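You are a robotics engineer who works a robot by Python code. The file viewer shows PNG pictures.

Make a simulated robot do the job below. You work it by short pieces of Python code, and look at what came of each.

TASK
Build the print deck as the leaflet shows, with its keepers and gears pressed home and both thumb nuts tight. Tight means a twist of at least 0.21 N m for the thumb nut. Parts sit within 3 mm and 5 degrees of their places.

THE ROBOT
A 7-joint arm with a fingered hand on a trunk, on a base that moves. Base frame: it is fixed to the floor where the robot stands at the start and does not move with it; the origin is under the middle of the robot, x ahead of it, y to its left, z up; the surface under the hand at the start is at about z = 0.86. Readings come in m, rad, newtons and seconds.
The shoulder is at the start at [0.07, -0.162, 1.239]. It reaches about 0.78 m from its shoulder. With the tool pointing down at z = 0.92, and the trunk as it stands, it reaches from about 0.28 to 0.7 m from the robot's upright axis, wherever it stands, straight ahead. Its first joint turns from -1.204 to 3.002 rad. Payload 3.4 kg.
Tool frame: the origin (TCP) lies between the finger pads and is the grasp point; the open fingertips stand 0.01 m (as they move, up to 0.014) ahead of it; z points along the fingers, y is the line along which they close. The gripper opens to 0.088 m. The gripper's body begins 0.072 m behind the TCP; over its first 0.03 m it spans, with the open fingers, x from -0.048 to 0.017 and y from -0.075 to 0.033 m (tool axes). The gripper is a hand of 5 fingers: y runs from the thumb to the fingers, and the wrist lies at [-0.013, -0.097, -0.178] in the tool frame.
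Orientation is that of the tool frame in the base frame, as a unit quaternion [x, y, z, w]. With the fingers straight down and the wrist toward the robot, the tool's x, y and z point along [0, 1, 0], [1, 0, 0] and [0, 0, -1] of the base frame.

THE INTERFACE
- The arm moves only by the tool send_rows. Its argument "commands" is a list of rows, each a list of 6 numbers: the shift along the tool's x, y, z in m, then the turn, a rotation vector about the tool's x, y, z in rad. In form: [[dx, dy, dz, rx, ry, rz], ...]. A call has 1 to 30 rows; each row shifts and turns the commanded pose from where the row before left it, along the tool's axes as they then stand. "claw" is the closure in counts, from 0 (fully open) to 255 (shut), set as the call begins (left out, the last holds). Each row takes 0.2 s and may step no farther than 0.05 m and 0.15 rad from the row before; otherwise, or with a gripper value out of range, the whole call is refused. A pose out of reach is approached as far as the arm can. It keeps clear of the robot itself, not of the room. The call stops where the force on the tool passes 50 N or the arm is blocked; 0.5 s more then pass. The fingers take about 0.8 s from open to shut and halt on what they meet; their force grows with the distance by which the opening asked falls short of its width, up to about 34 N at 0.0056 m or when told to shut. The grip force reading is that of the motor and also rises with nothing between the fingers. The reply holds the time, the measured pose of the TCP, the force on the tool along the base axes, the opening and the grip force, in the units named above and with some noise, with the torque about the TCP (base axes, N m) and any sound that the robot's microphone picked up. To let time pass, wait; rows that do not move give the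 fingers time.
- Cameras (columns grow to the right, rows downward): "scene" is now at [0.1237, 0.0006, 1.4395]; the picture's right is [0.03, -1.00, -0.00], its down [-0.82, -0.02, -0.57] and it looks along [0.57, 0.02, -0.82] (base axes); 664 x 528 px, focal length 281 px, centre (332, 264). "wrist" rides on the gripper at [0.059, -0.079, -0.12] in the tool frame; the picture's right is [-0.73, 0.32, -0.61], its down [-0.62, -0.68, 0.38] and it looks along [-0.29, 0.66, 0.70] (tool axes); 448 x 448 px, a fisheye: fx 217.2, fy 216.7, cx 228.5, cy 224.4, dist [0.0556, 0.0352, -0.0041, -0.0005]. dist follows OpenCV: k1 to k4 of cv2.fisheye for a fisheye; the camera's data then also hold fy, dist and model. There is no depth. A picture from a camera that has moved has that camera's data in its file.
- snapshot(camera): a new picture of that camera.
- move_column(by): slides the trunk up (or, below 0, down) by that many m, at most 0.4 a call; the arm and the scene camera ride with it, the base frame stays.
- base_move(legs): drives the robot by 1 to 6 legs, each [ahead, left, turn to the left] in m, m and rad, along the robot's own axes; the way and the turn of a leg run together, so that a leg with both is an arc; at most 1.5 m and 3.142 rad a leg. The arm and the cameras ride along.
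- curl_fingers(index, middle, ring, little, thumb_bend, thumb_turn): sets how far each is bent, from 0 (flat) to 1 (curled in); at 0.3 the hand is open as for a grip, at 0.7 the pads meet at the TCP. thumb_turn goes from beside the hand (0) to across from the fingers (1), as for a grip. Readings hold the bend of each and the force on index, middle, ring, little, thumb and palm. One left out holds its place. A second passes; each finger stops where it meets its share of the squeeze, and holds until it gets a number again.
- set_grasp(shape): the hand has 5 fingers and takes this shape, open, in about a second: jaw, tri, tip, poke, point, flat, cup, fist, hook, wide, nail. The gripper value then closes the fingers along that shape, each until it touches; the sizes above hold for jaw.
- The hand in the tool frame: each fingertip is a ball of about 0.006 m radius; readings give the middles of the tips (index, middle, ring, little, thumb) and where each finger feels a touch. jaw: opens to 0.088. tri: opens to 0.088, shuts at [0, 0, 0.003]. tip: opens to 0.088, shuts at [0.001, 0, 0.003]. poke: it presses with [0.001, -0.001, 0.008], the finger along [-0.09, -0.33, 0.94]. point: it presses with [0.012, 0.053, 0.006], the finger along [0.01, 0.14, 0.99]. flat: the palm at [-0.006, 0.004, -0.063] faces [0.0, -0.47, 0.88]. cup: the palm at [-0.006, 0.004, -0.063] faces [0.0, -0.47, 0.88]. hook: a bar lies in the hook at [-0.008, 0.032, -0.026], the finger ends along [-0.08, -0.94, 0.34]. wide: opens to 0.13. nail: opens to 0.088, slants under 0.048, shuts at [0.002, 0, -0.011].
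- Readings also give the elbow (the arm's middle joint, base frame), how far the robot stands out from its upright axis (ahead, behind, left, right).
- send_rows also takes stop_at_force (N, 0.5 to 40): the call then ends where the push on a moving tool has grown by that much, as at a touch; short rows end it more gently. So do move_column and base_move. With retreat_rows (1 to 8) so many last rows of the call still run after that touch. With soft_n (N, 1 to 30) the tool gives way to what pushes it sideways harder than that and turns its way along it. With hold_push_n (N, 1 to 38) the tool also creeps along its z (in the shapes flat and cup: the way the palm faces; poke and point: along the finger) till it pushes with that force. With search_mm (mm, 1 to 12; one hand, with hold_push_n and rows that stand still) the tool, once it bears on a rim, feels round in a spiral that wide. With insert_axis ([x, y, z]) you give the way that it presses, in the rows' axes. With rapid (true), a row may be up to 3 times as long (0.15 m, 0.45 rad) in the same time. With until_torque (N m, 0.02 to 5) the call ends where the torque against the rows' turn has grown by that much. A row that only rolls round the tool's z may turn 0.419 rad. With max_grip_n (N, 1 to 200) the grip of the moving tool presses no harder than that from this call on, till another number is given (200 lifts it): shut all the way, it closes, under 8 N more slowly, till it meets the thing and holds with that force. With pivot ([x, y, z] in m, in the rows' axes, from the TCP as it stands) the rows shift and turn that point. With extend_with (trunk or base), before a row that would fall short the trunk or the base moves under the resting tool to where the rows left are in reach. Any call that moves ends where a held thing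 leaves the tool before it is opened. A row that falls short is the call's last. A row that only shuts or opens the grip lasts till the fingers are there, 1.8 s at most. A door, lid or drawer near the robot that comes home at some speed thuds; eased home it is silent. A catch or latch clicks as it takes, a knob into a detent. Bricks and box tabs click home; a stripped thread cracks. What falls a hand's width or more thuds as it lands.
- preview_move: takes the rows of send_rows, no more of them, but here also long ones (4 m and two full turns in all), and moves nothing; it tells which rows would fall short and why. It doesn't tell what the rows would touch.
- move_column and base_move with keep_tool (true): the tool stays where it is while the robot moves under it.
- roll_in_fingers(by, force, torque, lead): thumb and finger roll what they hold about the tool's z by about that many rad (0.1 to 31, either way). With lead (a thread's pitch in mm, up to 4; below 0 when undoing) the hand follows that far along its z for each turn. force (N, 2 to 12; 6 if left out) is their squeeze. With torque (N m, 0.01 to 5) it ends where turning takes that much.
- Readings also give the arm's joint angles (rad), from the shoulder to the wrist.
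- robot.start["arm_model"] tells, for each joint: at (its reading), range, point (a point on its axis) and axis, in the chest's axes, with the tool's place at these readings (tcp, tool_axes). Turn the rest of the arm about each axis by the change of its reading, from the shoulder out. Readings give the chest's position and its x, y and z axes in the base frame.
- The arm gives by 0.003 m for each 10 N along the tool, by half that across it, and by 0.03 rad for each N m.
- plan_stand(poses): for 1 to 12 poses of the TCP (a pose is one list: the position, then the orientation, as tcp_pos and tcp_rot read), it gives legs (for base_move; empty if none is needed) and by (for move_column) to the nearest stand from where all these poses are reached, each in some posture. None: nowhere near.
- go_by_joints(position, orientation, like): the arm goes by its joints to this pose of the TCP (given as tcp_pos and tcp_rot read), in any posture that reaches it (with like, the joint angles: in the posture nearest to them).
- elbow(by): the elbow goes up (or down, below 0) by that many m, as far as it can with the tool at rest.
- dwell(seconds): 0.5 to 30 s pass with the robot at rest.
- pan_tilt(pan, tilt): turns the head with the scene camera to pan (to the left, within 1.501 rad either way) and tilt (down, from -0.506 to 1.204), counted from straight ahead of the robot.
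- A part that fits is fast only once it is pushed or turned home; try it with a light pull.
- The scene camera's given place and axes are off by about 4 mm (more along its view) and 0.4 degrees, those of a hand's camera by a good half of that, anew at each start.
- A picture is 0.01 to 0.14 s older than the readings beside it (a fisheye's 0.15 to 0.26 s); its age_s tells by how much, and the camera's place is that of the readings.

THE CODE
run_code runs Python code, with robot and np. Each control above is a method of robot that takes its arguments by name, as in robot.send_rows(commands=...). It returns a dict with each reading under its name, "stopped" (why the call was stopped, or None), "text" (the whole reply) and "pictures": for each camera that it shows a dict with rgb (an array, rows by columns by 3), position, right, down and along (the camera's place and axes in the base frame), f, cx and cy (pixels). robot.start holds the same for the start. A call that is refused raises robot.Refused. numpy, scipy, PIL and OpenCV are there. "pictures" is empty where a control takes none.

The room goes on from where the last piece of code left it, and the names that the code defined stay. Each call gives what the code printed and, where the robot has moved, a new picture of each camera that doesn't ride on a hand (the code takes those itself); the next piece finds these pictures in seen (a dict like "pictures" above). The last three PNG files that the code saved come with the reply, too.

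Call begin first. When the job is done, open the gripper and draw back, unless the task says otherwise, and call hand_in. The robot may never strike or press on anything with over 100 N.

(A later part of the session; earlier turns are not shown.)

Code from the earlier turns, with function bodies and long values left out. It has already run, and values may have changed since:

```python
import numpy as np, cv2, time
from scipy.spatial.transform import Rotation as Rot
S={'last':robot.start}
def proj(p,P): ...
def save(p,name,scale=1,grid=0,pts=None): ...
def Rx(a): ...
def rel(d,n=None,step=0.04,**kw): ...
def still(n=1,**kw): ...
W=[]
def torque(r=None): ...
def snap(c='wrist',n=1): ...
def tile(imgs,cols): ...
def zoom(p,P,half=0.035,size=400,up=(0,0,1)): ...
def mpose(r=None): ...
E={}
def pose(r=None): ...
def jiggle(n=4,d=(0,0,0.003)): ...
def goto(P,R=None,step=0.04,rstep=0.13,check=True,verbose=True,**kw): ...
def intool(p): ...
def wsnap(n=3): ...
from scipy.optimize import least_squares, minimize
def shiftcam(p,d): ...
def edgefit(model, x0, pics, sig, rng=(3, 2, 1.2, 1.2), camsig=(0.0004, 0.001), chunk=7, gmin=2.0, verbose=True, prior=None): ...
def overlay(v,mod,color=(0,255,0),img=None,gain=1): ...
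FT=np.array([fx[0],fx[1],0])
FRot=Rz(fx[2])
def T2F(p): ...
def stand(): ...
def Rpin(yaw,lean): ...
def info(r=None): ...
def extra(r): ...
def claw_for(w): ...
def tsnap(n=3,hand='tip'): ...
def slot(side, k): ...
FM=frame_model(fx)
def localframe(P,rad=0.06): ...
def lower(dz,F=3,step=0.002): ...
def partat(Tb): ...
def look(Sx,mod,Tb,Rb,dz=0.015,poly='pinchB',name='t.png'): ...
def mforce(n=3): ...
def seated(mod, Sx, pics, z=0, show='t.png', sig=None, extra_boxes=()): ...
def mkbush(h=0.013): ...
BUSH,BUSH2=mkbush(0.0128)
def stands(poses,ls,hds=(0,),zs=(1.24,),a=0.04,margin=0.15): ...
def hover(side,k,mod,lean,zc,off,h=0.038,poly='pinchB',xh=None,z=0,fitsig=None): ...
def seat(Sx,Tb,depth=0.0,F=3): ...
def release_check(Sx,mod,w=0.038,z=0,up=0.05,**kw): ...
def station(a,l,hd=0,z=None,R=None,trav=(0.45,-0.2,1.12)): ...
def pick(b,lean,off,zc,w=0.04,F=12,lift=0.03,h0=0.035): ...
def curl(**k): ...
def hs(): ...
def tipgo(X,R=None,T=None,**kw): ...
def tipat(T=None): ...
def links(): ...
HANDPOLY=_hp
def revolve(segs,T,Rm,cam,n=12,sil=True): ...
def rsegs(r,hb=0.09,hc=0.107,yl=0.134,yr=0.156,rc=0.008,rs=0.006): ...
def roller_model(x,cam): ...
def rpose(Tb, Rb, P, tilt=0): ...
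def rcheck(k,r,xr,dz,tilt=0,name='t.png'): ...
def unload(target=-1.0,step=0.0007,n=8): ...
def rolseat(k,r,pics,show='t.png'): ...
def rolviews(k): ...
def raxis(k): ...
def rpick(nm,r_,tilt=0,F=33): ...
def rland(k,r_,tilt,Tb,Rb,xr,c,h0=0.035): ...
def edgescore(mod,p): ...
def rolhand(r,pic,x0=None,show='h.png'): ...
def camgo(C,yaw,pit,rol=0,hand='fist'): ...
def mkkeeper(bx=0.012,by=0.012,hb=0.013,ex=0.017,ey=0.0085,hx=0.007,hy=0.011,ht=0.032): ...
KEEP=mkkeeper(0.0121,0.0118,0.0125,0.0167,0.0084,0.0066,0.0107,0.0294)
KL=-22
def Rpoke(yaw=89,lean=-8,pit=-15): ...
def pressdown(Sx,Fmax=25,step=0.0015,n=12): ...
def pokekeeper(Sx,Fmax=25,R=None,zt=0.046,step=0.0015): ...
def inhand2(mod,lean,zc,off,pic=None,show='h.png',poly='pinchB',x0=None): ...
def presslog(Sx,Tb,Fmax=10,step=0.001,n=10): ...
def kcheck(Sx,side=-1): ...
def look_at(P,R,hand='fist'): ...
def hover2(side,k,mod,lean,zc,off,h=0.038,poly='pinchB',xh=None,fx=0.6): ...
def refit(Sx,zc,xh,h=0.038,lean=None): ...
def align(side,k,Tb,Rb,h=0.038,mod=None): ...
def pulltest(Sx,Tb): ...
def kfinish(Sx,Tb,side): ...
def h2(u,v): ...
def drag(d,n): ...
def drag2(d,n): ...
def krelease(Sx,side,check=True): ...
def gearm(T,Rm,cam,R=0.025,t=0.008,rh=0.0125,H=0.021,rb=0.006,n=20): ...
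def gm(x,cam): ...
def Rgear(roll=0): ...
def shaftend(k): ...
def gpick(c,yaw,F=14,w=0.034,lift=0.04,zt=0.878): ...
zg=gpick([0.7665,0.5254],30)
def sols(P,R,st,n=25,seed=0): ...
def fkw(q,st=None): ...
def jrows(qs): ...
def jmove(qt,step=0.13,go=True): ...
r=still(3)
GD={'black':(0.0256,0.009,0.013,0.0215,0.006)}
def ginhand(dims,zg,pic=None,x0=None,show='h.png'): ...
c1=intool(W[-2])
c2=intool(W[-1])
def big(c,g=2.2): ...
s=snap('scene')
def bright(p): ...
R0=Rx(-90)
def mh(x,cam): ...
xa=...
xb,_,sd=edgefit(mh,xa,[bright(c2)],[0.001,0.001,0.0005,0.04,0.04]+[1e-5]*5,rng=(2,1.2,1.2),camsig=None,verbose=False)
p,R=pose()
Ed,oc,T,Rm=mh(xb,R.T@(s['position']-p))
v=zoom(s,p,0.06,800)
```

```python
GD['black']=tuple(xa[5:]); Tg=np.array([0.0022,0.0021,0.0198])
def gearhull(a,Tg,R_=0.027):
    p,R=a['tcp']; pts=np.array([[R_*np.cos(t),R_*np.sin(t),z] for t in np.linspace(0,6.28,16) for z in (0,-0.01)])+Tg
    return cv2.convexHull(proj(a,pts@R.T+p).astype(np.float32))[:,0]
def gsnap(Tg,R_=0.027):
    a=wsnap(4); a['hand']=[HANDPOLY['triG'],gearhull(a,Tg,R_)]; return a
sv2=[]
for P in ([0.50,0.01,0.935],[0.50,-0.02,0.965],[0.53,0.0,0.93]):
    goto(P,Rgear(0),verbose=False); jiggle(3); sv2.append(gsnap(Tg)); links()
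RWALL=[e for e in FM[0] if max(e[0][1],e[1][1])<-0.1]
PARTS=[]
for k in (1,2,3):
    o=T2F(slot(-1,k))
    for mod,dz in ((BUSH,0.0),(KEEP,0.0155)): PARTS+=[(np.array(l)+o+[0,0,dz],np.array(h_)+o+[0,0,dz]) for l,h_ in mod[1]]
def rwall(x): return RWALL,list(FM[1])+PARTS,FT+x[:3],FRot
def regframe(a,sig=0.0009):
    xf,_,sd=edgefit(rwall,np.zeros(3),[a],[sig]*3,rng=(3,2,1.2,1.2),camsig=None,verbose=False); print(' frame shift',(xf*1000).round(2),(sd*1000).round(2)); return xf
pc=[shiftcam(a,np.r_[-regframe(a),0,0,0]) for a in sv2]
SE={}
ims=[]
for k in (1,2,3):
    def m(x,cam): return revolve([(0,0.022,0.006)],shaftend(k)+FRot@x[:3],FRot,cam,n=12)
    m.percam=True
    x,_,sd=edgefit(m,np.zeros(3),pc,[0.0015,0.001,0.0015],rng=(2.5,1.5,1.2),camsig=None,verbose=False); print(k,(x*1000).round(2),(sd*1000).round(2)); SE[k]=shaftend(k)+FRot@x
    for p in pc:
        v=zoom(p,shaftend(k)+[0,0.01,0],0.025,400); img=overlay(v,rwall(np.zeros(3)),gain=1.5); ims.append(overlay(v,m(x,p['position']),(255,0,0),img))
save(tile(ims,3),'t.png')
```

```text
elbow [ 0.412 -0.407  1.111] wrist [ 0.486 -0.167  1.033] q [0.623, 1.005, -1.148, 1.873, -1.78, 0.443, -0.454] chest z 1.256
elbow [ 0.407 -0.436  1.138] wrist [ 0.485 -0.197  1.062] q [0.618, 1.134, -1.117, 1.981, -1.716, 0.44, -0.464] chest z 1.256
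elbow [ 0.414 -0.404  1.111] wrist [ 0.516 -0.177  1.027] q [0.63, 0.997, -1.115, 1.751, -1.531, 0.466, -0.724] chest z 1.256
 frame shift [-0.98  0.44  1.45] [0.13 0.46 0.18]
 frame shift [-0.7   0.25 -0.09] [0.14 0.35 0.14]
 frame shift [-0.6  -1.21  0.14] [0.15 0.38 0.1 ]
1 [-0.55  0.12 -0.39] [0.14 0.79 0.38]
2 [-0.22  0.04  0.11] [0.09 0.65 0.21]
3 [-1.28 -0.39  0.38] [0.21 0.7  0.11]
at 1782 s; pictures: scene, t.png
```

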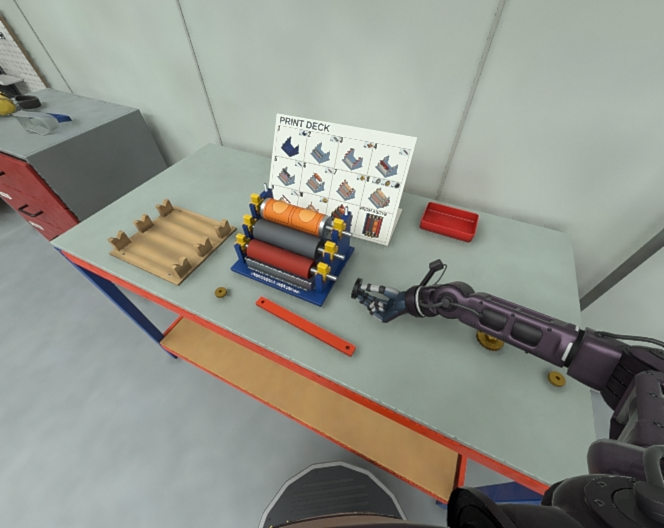

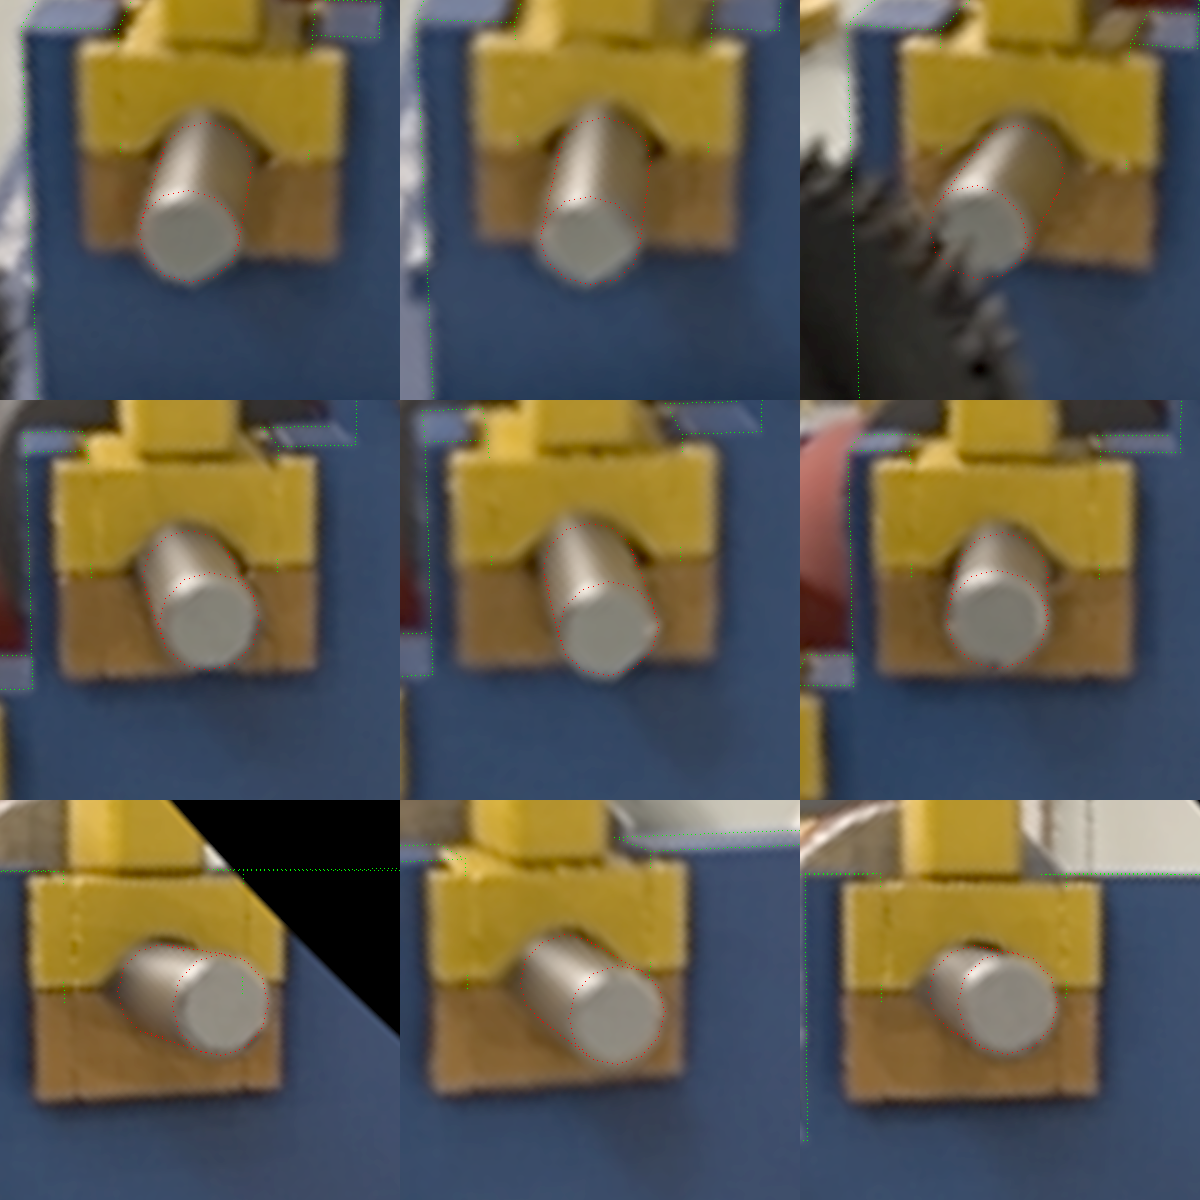

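```python
AY=FRot@np.array([0,1.,0])
def gearat(Tg,meas=False):
    p,R=mpose(S['last']) if meas else pose(); return p+R@Tg
def gapproach(k,Tg,R=None,gap=0.006,R_=0.027,xf=None):
    R=Rgear(0) if R is None else R; xf=np.array([-0.0007,0,0.0003]) if xf is None else xf
    goto(SE[k]+xf-AY*0.04-R@Tg,R,verbose=False); goto(SE[k]+xf-AY*gap-R@Tg,R,verbose=False,stop_at_force=3); jiggle(5)
    a=gsnap(Tg,R_); xf=regframe(a); xf[1]*=0.5
    v=zoom(a,SE[k]+[0.02,0.01,0.015],0.07,900); img=overlay(v,rwall(xf),gain=1.5)
    for j in (1,2,3): img=overlay(v,revolve([(0,0.022,0.006)],SE[j]+xf,FRot,a['position'],n=12),(255,0,0),img)
    save(img,'t.png')
    P=SE[k]+xf-AY*gap-R@Tg; print('correction',((P-pose()[0])*1000).round(2)); goto(P,R,verbose=False); links()
    return SE[k]+xf
Se=gapproach(1,Tg)
Tg2,Rg_,xg=ginhand(GD['black'],zg,pic=bright(W[-1]),show='h.png'); print(Tg2)
s=snap('scene'); save(zoom(s,Se,0.07,800),'s.png')
```

```text
frame shift [-1.   -0.93  1.77] [0.11 0.29 0.11]
correction [-0.32 -0.61  1.59]
elbow [ 0.426 -0.364  1.096] wrist [ 0.523 -0.13   1.026] q [0.707, 0.86, -1.145, 1.658, -1.656, 0.499, -0.597] chest z 1.256
gear in hand [ 3.3   1.35 -0.64] [1.9 3. ] touch centre [4.59 1.64] sd [ 0.2  0.3  0.6 18.1 14.4]
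[0.0042 0.0008 0.0197]
at 1789 s; pictures: scene, t.png, h.png, s.png
```

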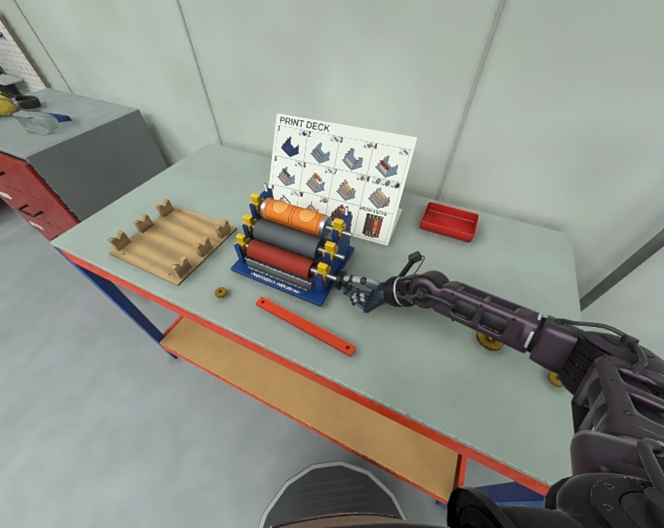

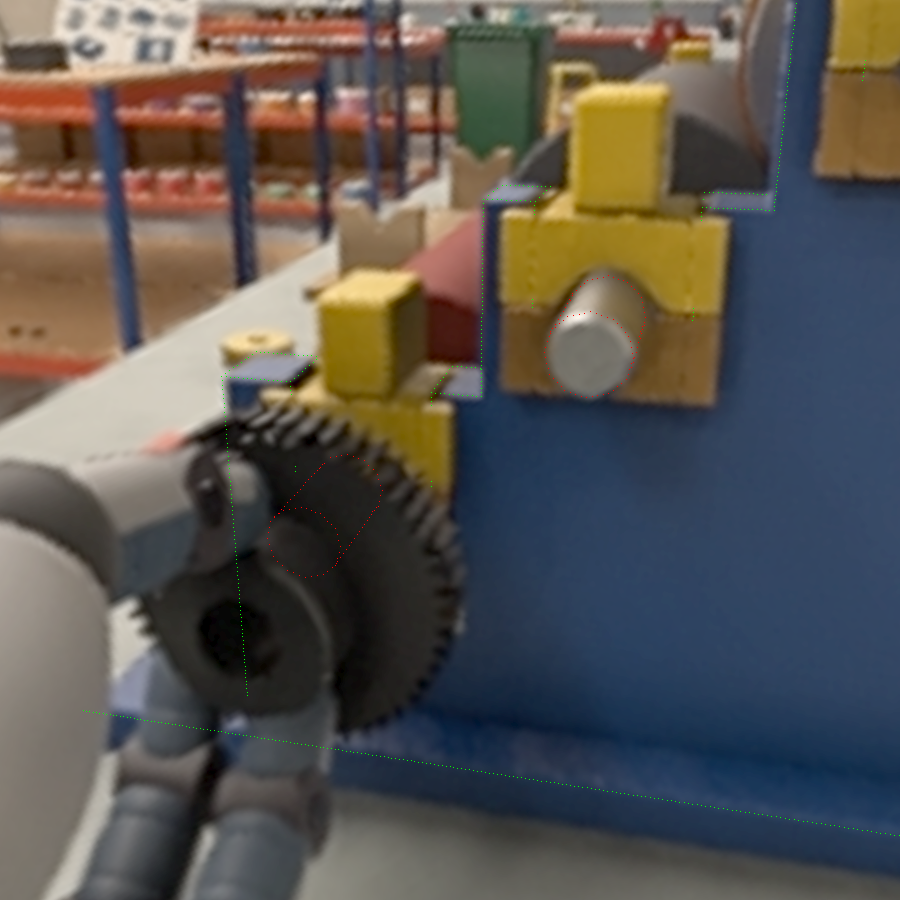

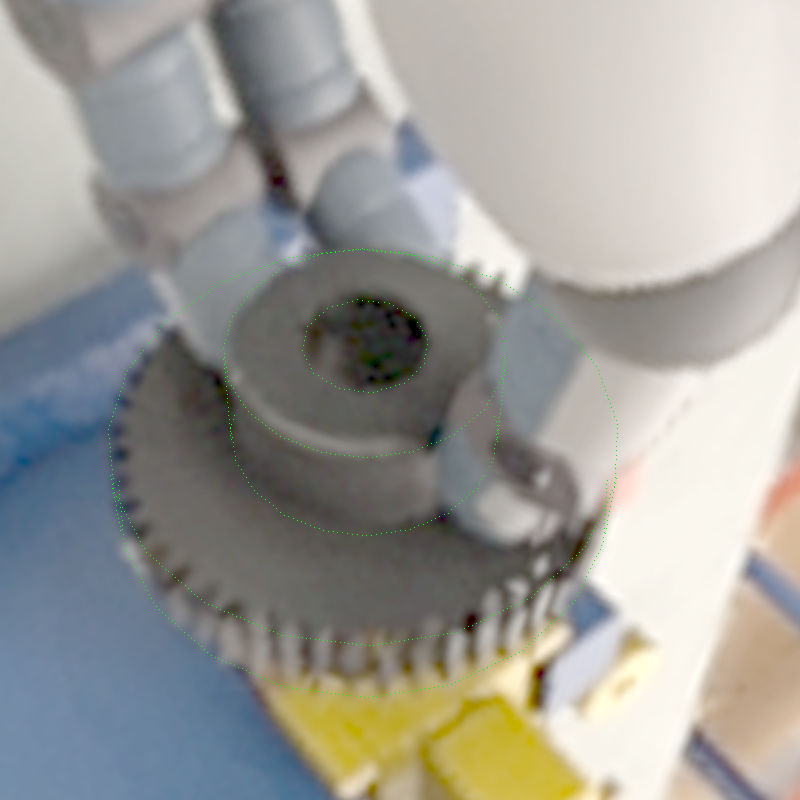

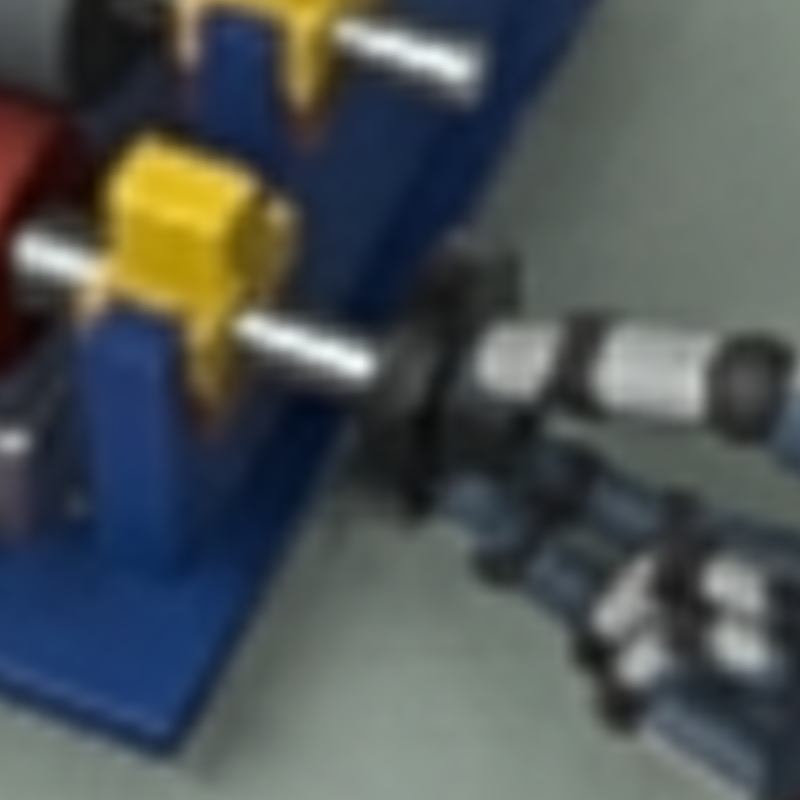

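```python
Tg=np.array([0.0035,0.0017,0.0198]); R=Rgear(0)
goto(Se-AY*0.005-R@Tg,R,verbose=False)
def push(d,F=3,step=0.002):
    p0=pose()[0]; n=int(np.ceil(d/step)); r=rel(AY*d,n=n,stop_at_force=F)
    if r['stopped']:
        E['p'][[0,2]]=p0[[0,2]]+[AY[0]*(E['p'][1]-p0[1]),0]; E['var']=0.4e-3**2
    return r
r=push(0.015,3); print(info(r),extra(r)); print('depth',((gearat(Tg)-Se)*1000).round(1),mforce().round(1))
```

```text
est [0.5377 0.0525 0.9268] meas-est [-0.   0.   0.1] F [-1.4 -1.3  1.5] T [ 0.03 -0.02  0.02] w 0.0171 ff 13.6 stop stopped in row 6: the force on the tool changed by as much as was asked; the commanded pose now lies on the row's line, as far along as the tool got
   tips [[0.0082, 0.0162, 0.0027], [-0.0081, 0.0115, 0.003], [-0.0011, -0.0153, 0.0016]]
   ff [8.8, 3.6, 0.1, 0.1, 13.8, 0.0] touch [[0.0081, 0.0129, 0.0031], [-0.0051, 0.0097, 0.0051], None, None, [0.0001, -0.0119, 0.0029]] stopped in row 6: the force on the tool changed by as much as was asked; the commanded pose now lies on the row's line, as far along as the tool got
depth [ 0.2  0.6 -0. ] [-0.7 -1.6  0.5]
at 1792 s; pictures: scene
```

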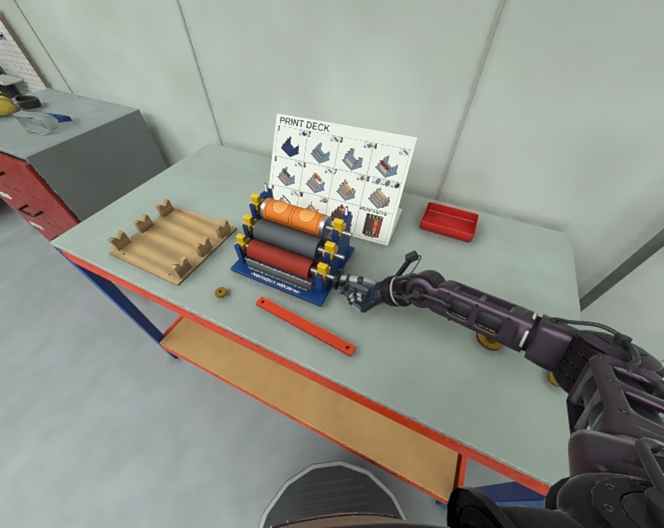

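```python
def feed(Se,Tg,n=8,Fmax=6,step=0.001,gain=0.0005,dmax=0.026):
    for i in range(n):
        f=mforce(); r0=S['last']; lat=np.array([f[0],0,f[2]]); lat=np.where(np.abs(lat)>0.3,lat,0); lat=np.clip(lat*gain,-0.0008,0.0008)
        adv=step if -f[1]<Fmax else 0
        print('cmd',((gearat(Tg)-Se)*1000).round(1),'meas y',round((gearat(Tg,True)-Se)[1]*1000,1),'F',f.round(1),'T',torque().round(2),r0.get('heard'))
        if (gearat(Tg)-Se)[1]>dmax or (adv==0 and not lat.any()): break
        r=rel(lat+AY*adv,meas=False)
        if r.get('heard'): print('HEARD',r['heard'])
feed(Se,Tg,n=7,Fmax=4)
a=wsnap(3); save(zoom(a,Se,0.045,800),'t.png')
```

```text
cmd [ 0.2  0.6 -0. ] meas y 0.7 F [-0.6 -1.9  0.7] T [ 0.   -0.01  0.02] None
cmd [0.1 1.7 0.2] meas y 2.0 F [-0.6 -0.1 -0.5] T [0.03 0.01 0.02] None
cmd [-0.3  3.  -0.2] meas y 4.3 F [-0.1  0.2  0.1] T [0.02 0.01 0.  ] None
cmd [-0.3  3.9 -0.2] meas y 3.3 F [ 0.9 -0.7  1.6] T [ 0.01 -0.02 -0.01] None
cmd [-0.   5.   0.5] meas y 5.7 F [-0.1  0.  -0.7] T [-0.08  0.03  0.03] None
cmd [-0.1  6.1  0.1] meas y 6.9 F [-0.6 -0.5 -0. ] T [ 0.01 -0.03  0.03] None
cmd [-0.4  7.1  0.1] meas y 6.8 F [-0.7 -0.5 -0.3] T [ 0.02 -0.01  0.04] None
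at 1801 s; pictures: scene, t.png
```

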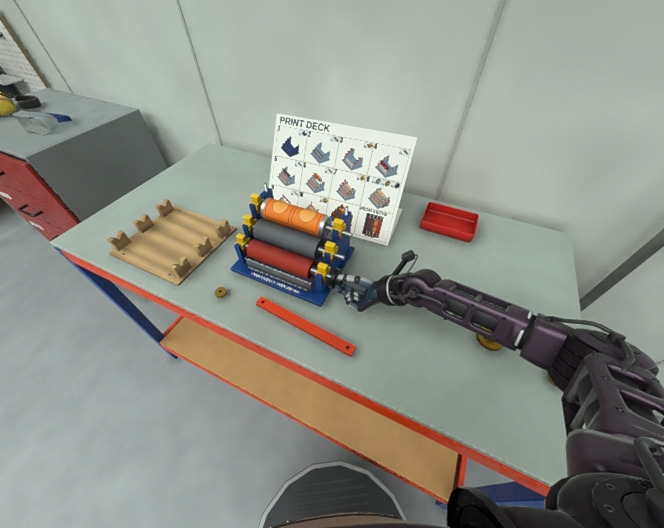

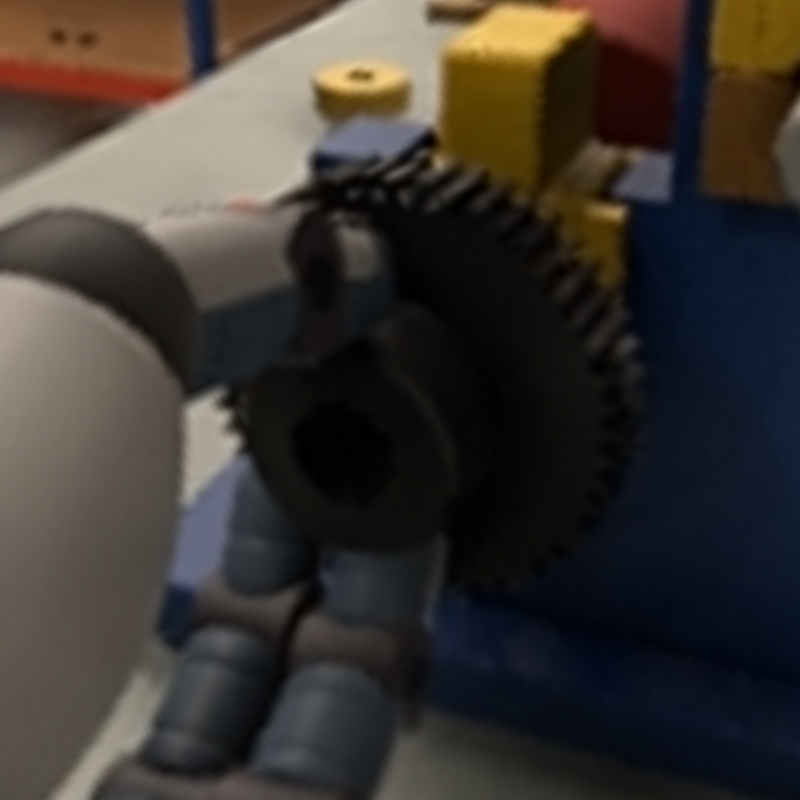

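```python
r=push(0.017,3.5); print(info(r),r.get('heard')); print('depth',((gearat(Tg)-Se)*1000).round(1))
feed(Se,Tg,n=8,Fmax=9,dmax=0.03,gain=0.0003)
a=gsnap(Tg); regframe(a); save(zoom(a,Se,0.045,800),'t.png')
s=snap('scene'); save(zoom(s,Se,0.07,800),'s.png')
```

```text
est [0.5368 0.0672 0.9269] meas-est [0.1 0.  0.3] F [ 1.   0.9 -0.1] T [ 0.03 -0.05  0.03] w 0.0173 ff 13.7 stop stopped in row 6: the force on the tool changed by as much as was asked; the commanded pose now lies on the row's line, as far along as the tool got
   tips [[0.0065, 0.016, 0.0035], [-0.0062, 0.0135, 0.0021], [0.0007, -0.0152, 0.0033]]
   ff [8.4, 6.0, 0.1, 0.0, 12.6, 0.0] touch [[0.0065, 0.0131, 0.0027], [-0.0035, 0.0106, 0.0066], None, None, [0.0023, -0.0118, 0.0027]] None
depth [-0.6 15.3  0.1]
cmd [-0.5 15.3  0.1] meas y 15.1 F [0.6 0.9 1.2] T [-0.01 -0.02  0.03] None
cmd [-0.3 16.2  0.5] meas y 15.6 F [ 1.9 -0.5  0.4] T [ 0.05  0.02 -0.03] None
cmd [ 0.2 17.   0.7] meas y 16.2 F [ 1.2 -1.3 -0.3] T [-0.04 -0.   -0.03] None
cmd [ 0.6 17.9  0.6] meas y 17.2 F [ 0.8 -0.4 -0.1] T [-0.01 -0.   -0.01] None
cmd [ 0.8 18.9  0.4] meas y 18.6 F [-0.4 -0.3 -1.1] T [-0.01 -0.01  0.03] None
cmd [ 0.6 19.7  0.1] meas y 18.2 F [0.3 0.1 0. ] T [-0.02 -0.02 -0.01] None
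cmd [ 0.7 20.7  0.1] meas y 20.6 F [ 0.   0.3 -0.4] T [ 0.   -0.01  0.02] None
cmd [ 0.7 21.6  0. ] meas y 20.7 F [-0.9 -0.5 -0.1] T [0.03 0.01 0.  ] None
 frame shift [-1.08  0.25 -0.38] [0.11 0.3  0.17]
at 1812 s; pictures: scene, t.png, s.png
```

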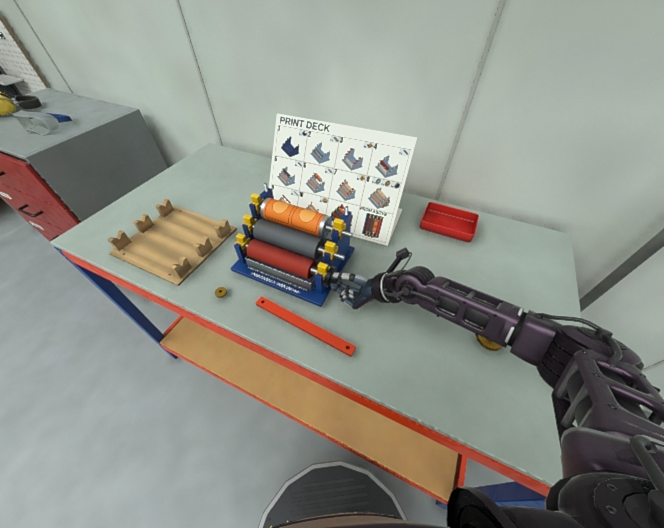

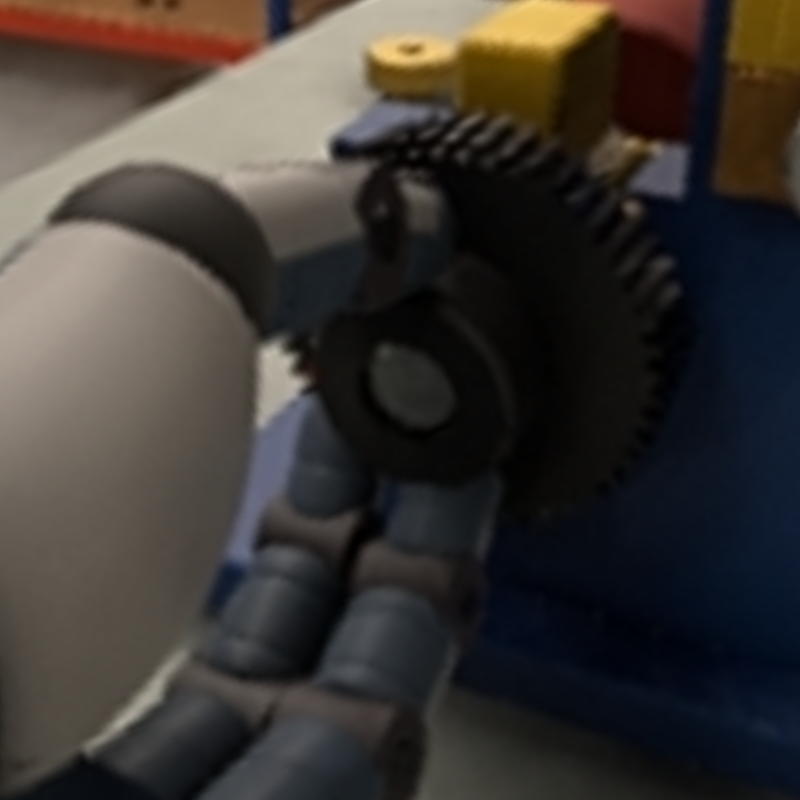

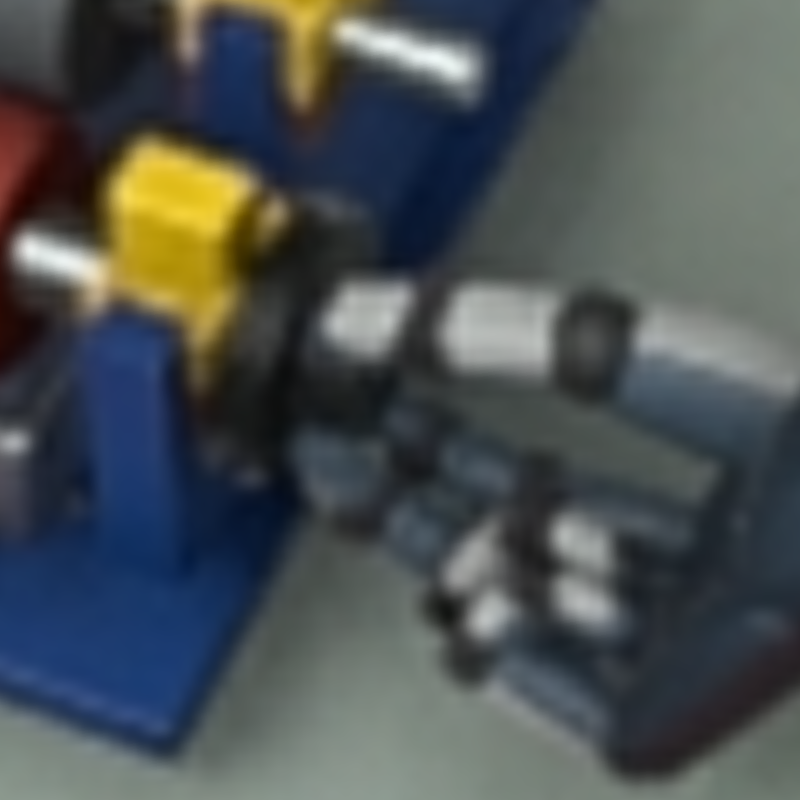

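```python
feed(Se,Tg,n=9,Fmax=9,dmax=0.032,gain=0.0003)
a=gsnap(Tg); regframe(a); save(zoom(bright(a),Se,0.045,800),'t.png')
```

```text
cmd [ 0.4 22.5 -0. ] meas y 20.8 F [-0.6 -1.2  0.6] T [0.02 0.01 0.06] None
cmd [ 0.3 23.4  0.1] meas y 22.3 F [-0.8 -0.5 -0.8] T [-0.01 -0.01 -0.01] None
HEARD snap
cmd [ 0.1 24.4 -0.1] meas y 21.7 F [ 0.6 -2.3  0.5] T [ 0.03 -0.02  0.  ] None
cmd [ 0.2 25.4  0. ] meas y 21.9 F [-0.4 -6.5 -0.5] T [ 0.04 -0.02  0.  ] None
cmd [ 0.1 26.4 -0.1] meas y 22.0 F [-0.5 -6.3 -0.1] T [0.02 0.   0.02] None
cmd [ 0.  27.4 -0.1] meas y 23.5 F [ 0.2 -7.9  1. ] T [ 0.06 -0.06  0.03] None
HEARD pop
cmd [ 0.  28.4  0.2] meas y 23.6 F [-0.2 -8.4  0.2] T [ 0.02 -0.01  0.  ] None
cmd [ 0.  29.4  0.2] meas y 24.0 F [ -0.2 -10.1   0.3] T [ 0.06 -0.06  0.  ] None
 frame shift [ 0.68 -1.    1.17] [0.15 0.22 0.13]
at 1821 s; pictures: scene, t.png
```

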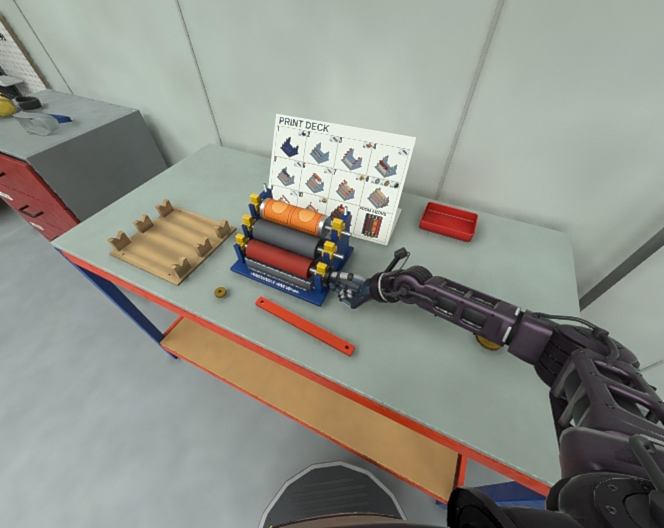

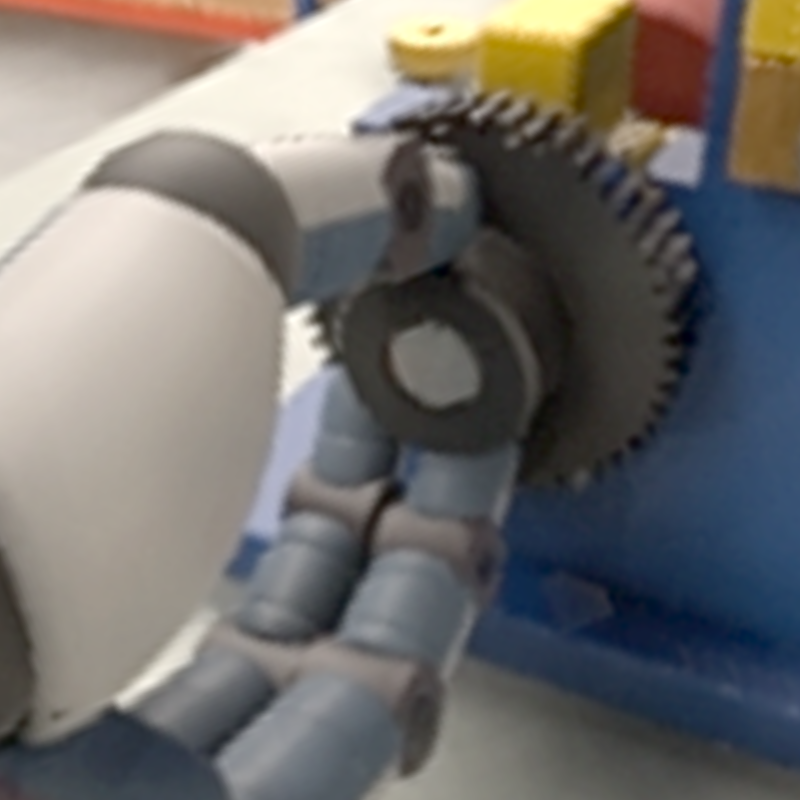

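```python
for i in range(3):
    r=rel(-AY*0.002,meas=False); f=mforce(); print('cmd',((gearat(Tg)-Se)*1000).round(1),'meas y',round((gearat(Tg,True)-Se)[1]*1000,1),f.round(1),r.get('heard'),S['last'].get('heard'))
    if f[1]>-1.2: break
print(S['last']['text'])
a=gsnap(Tg); xf=regframe(a); save(zoom(bright(a),Se+[0.02,0.01,0.015],0.06,900),'t.png')
s=snap('scene'); save(zoom(s,FT+[0,0,0.95] if FT[2]==0 else [0.587,0.227,0.95],0.17,1100),'s.png')
```

```text
cmd [ 0.  27.4  0.2] meas y 23.9 [ 0.1 -9.2 -0.2] None None
cmd [-0.  25.4  0.2] meas y 23.8 [ 0.2 -4.8 -0.6] None None
cmd [-0.  23.4  0.2] meas y 23.6 [ 0.3 -0.7 -1.1] None None
clock: 1823.7
tcp_pos: [0.5414, 0.0251, 0.9278]
tcp_rot: [0.708, -0.038, 0.041, -0.704]
contact_force: [0.4, -0.1, -3.1]
mean force: [0.28, -0.74, -1.13]
torque: [-0.04, 0.0, -0.01]
gripper_width: 0.0179
finger_force: 13.9
shape: tri
bend: [0.61, 0.64, 1.0, 1.0, 0.62, 1.0]
finger forces: [8.9, 5.5, 0.0, 0.1, 11.4, 0.0]
fingertips: [[0.0063, 0.0162, 0.0035], [-0.007, 0.0134, 0.0028], [-0.0209, -0.0041, -0.0548], [-0.0316, -0.0046, -0.0603], [0.0007, -0.015, 0.0019]]
touch: [[0.008, 0.014, 0.0027], [-0.0048, 0.0115, 0.0067], -, -, [0.0005, -0.011, 0.0024]]
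joint angles: [0.737, 0.782, -1.155, 1.62, -1.74, 0.52, -0.515]
elbow: [0.3963, -0.376, 1.0897]
joints allow a turn about the tool's z of: [1.396, -0.698]
trunk travel left (down, up): [-0.742, 0.198]
robot x, y, heading: [0.0275, -0.1557, 0.442]
stands out: [0.56, 0.261, 0.261, 0.437]
chest position: [0.0276, -0.155, 1.2553]
chest axes: [[0.9039, 0.4278, -0.0009], [-0.4278, 0.9039, 0.0019], [0.0016, -0.0013, 1.0]]
head pan, tilt: [-0.099, 0.852]
 frame shift [-0.24 -0.33  1.18] [0.1  0.24 0.15]
at 1824 s; pictures: scene, t.png, s.png
```

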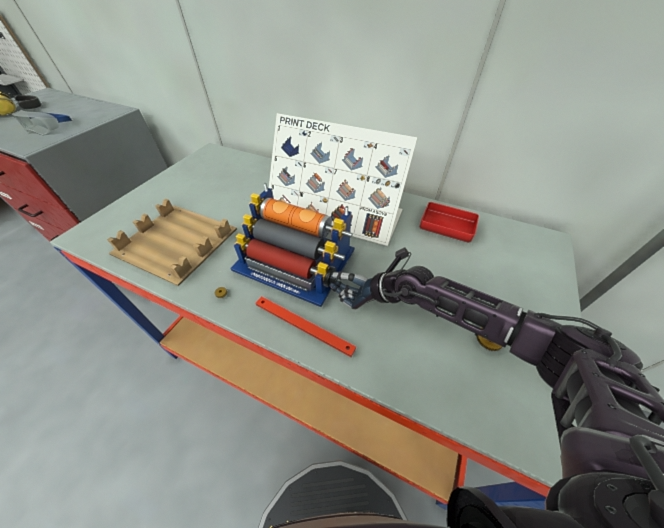

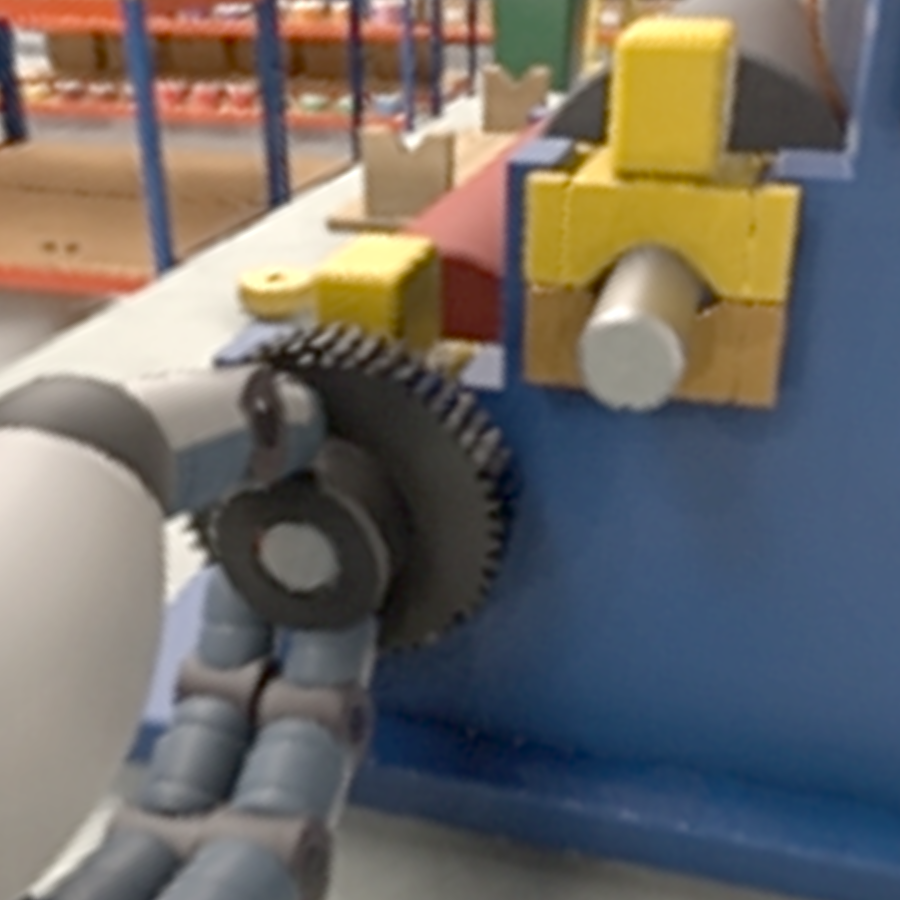

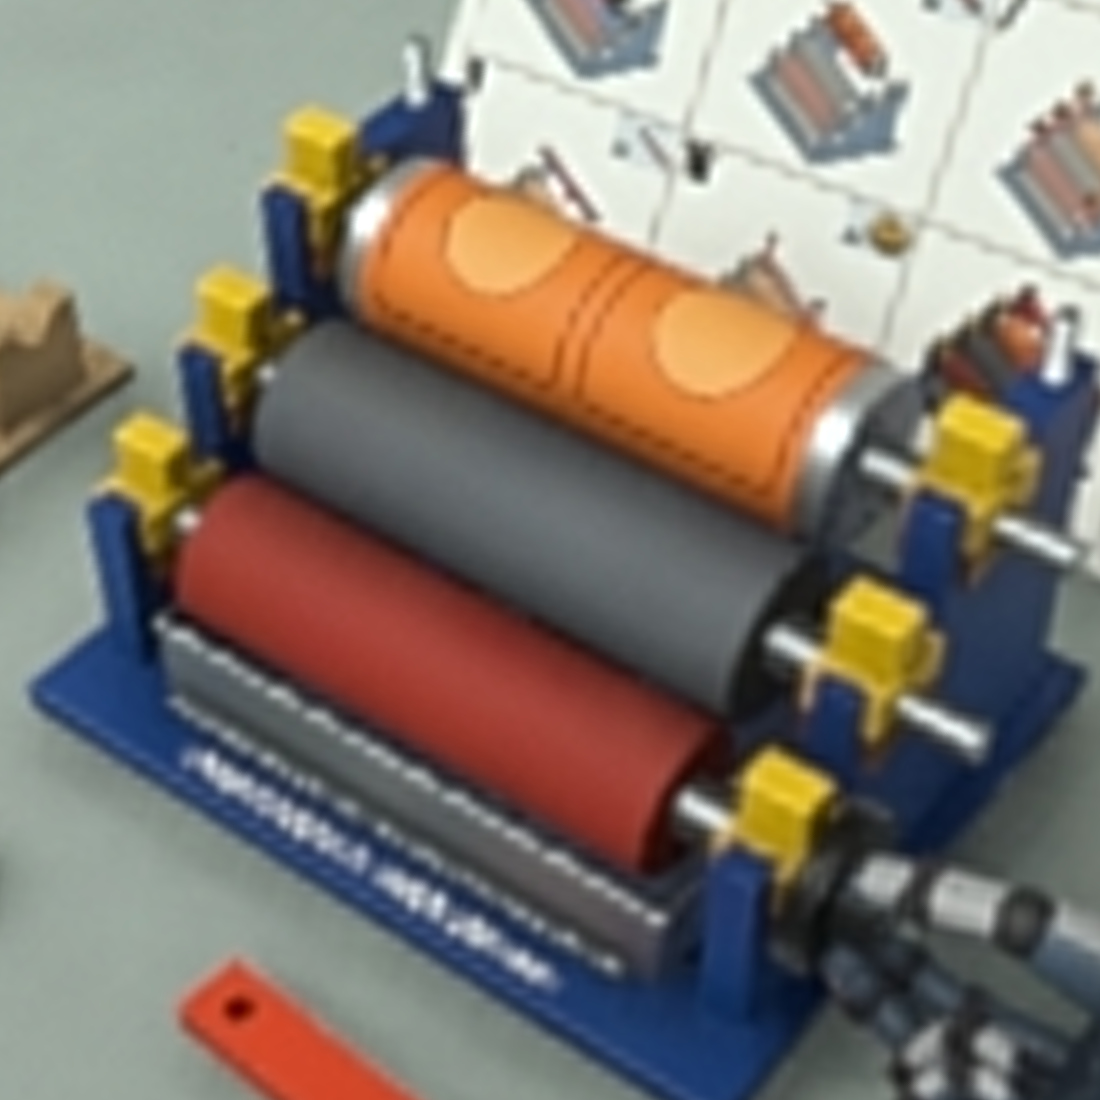

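```python
rel([0,0,-0.0005],meas=False)
for i in range(7):
    r=rel(-AY*0.0007,meas=False); f=mforce(4); print('cmd',((gearat(Tg)-Se)*1000).round(1),'meas y',round((gearat(Tg,True)-Se)[1]*1000,1),f.round(1),r.get('heard'),S['last'].get('heard'))
    if f[1]>2.5: break
a=gsnap(Tg); save(zoom(bright(a),Se,0.03,800),'t.png')
```

```text
cmd [-0.  22.7 -0.3] meas y 23.6 [1.1 0.3 1.1] None None
cmd [-0.1 22.  -0.3] meas y 23.4 [0.5 1.7 2.3] None None
cmd [-0.1 21.3 -0.3] meas y 23.2 [1.2 2.7 1.8] None None
at 1828 s; pictures: scene, t.png
```

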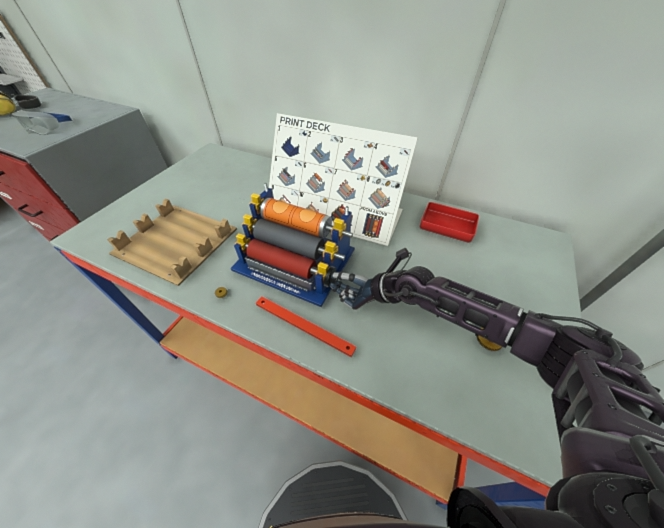

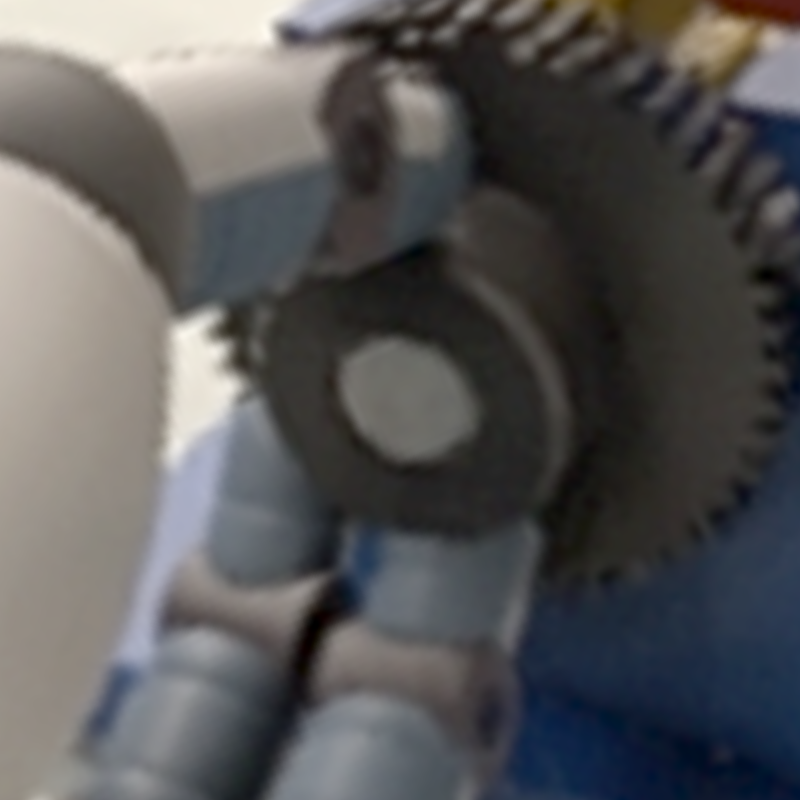

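```python
def gpull(Se,Tg,Fp=3.3,n=8):
    tot=0
    for i in range(n):
        f=mforce(4); print('cmd',((gearat(Tg)-Se)*1000).round(1),'meas y',round((gearat(Tg,True)-Se)[1]*1000,1),f.round(1),S['last'].get('heard'))
        lat=np.array([f[0],0,f[2]]); lat=np.clip(np.where(np.abs(lat)>0.4,lat,0)*0.0003,-0.0006,0.0006)
        if f[1]>Fp and np.hypot(f[0],f[2])<1.0: break
        adv=0.0006 if f[1]<Fp else 0; tot+=adv
        r=rel(lat-AY*adv,meas=False)
        if r.get('heard'): print('HEARD',r['heard']); break
    return f[1]
gpull(Se,Tg)
a=gsnap(Tg); save(zoom(bright(a),Se,0.03,800),'t.png')
```

```text
cmd [-0.1 21.3 -0.3] meas y 23.1 [1.5 2.7 2.1] None
cmd [ 0.4 20.7  0.3] meas y 22.6 [0.1 3.3 0.5] None
at 1830 s; pictures: scene, t.png
```

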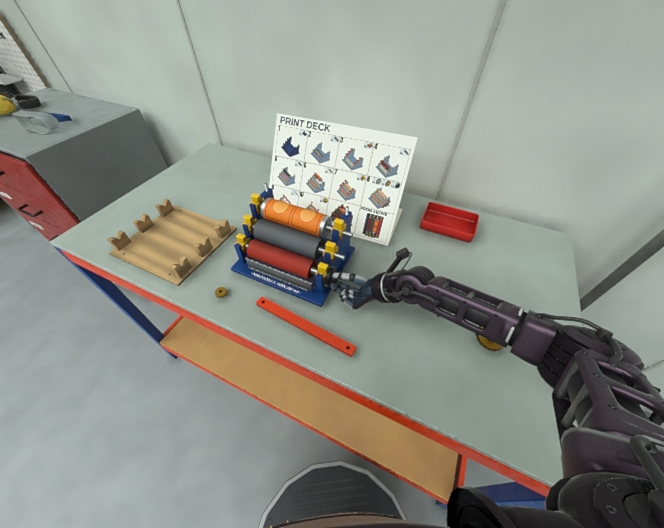

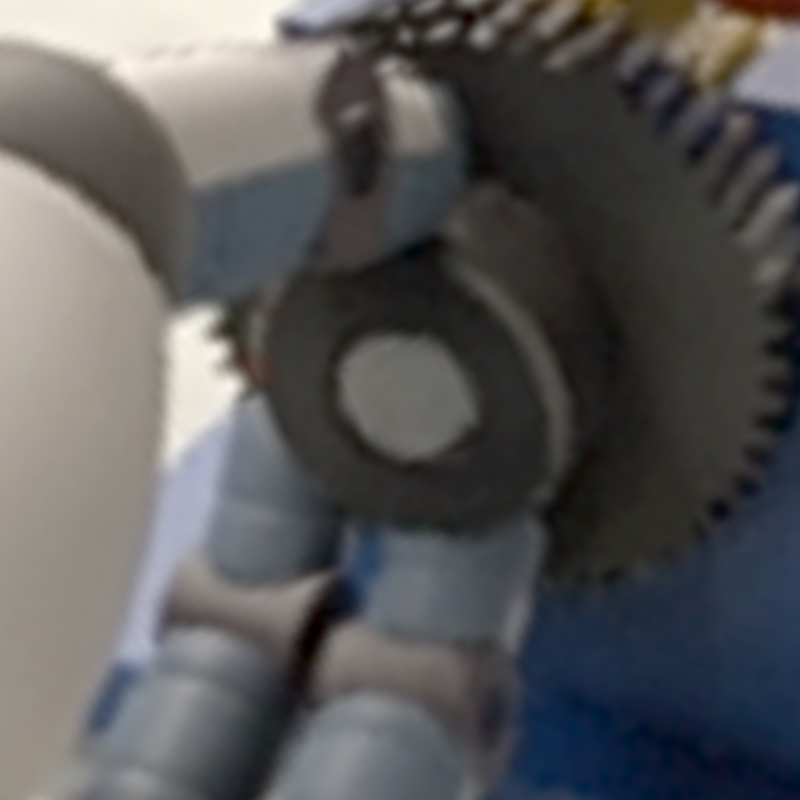

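```python
rel(AY*0.002,n=2,meas=False); print(mforce().round(1))
r=still(3,claw=claw_for(0.036)); print(info(r),r.get('heard')); r=rel(-AY*0.05,n=5); print(r.get('heard')); E['F0']=np.zeros(3); jiggle(3)
a=wsnap(4); a['hand']=[HANDPOLY['tip']]; g1=[a]
a=look_at([0.53,0.03,0.99],Rgear(0),'tip'); g1.append(a)
save(tile([zoom(bright(p),SE[1]+[0,0.015,0.01],0.045,750)['rgb'] for p in g1],2),'t.png')
st=stand()
for P,R in ((slot(-1,1)+[0,0,0.1],Rpoke()),(slot(1,1)+[0,0,0.1],Rpin(89,KL)),(np.array([0.573,-0.2987,0.88]),Rpin(60,0))):
    print([ (round(mg,2),q.round(2)) for mg,q,el in sols(P,R,st,30) if q[5]>0][:2])
```

```text
[-1.6  0.  -1.2]
est [0.538  0.0745 0.9272] meas-est [ 1.9 -0.4  0.9] F [0.1 0.7 0.6] T [-0.    0.02  0.01] w 0.0374 ff 0.1 stop None
   tips [[0.0079, 0.0238, 0.0036], [-0.0066, 0.0235, 0.003], [0.0005, -0.0251, 0.0025]]
   ff [0.0, 0.0, 0.1, 0.0, 0.1, 0.1] touch None None
None
[(np.float64(0.22), array([ 1.83,  0.55, -2.35,  1.67, -2.59,  0.04, -2.07])), (np.float64(0.22), array([ 1.83,  0.55, -2.35,  1.67, -2.61,  0.04, -2.04]))]
[]
[(np.float64(0.11), array([1.69, 0.42, 2.45, 1.67, 1.91, 1.22, 0.37])), (np.float64(0.11), array([1.69, 0.42, 2.45, 1.67, 1.91, 1.21, 0.37]))]
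at 1838 s; pictures: scene, t.png
```

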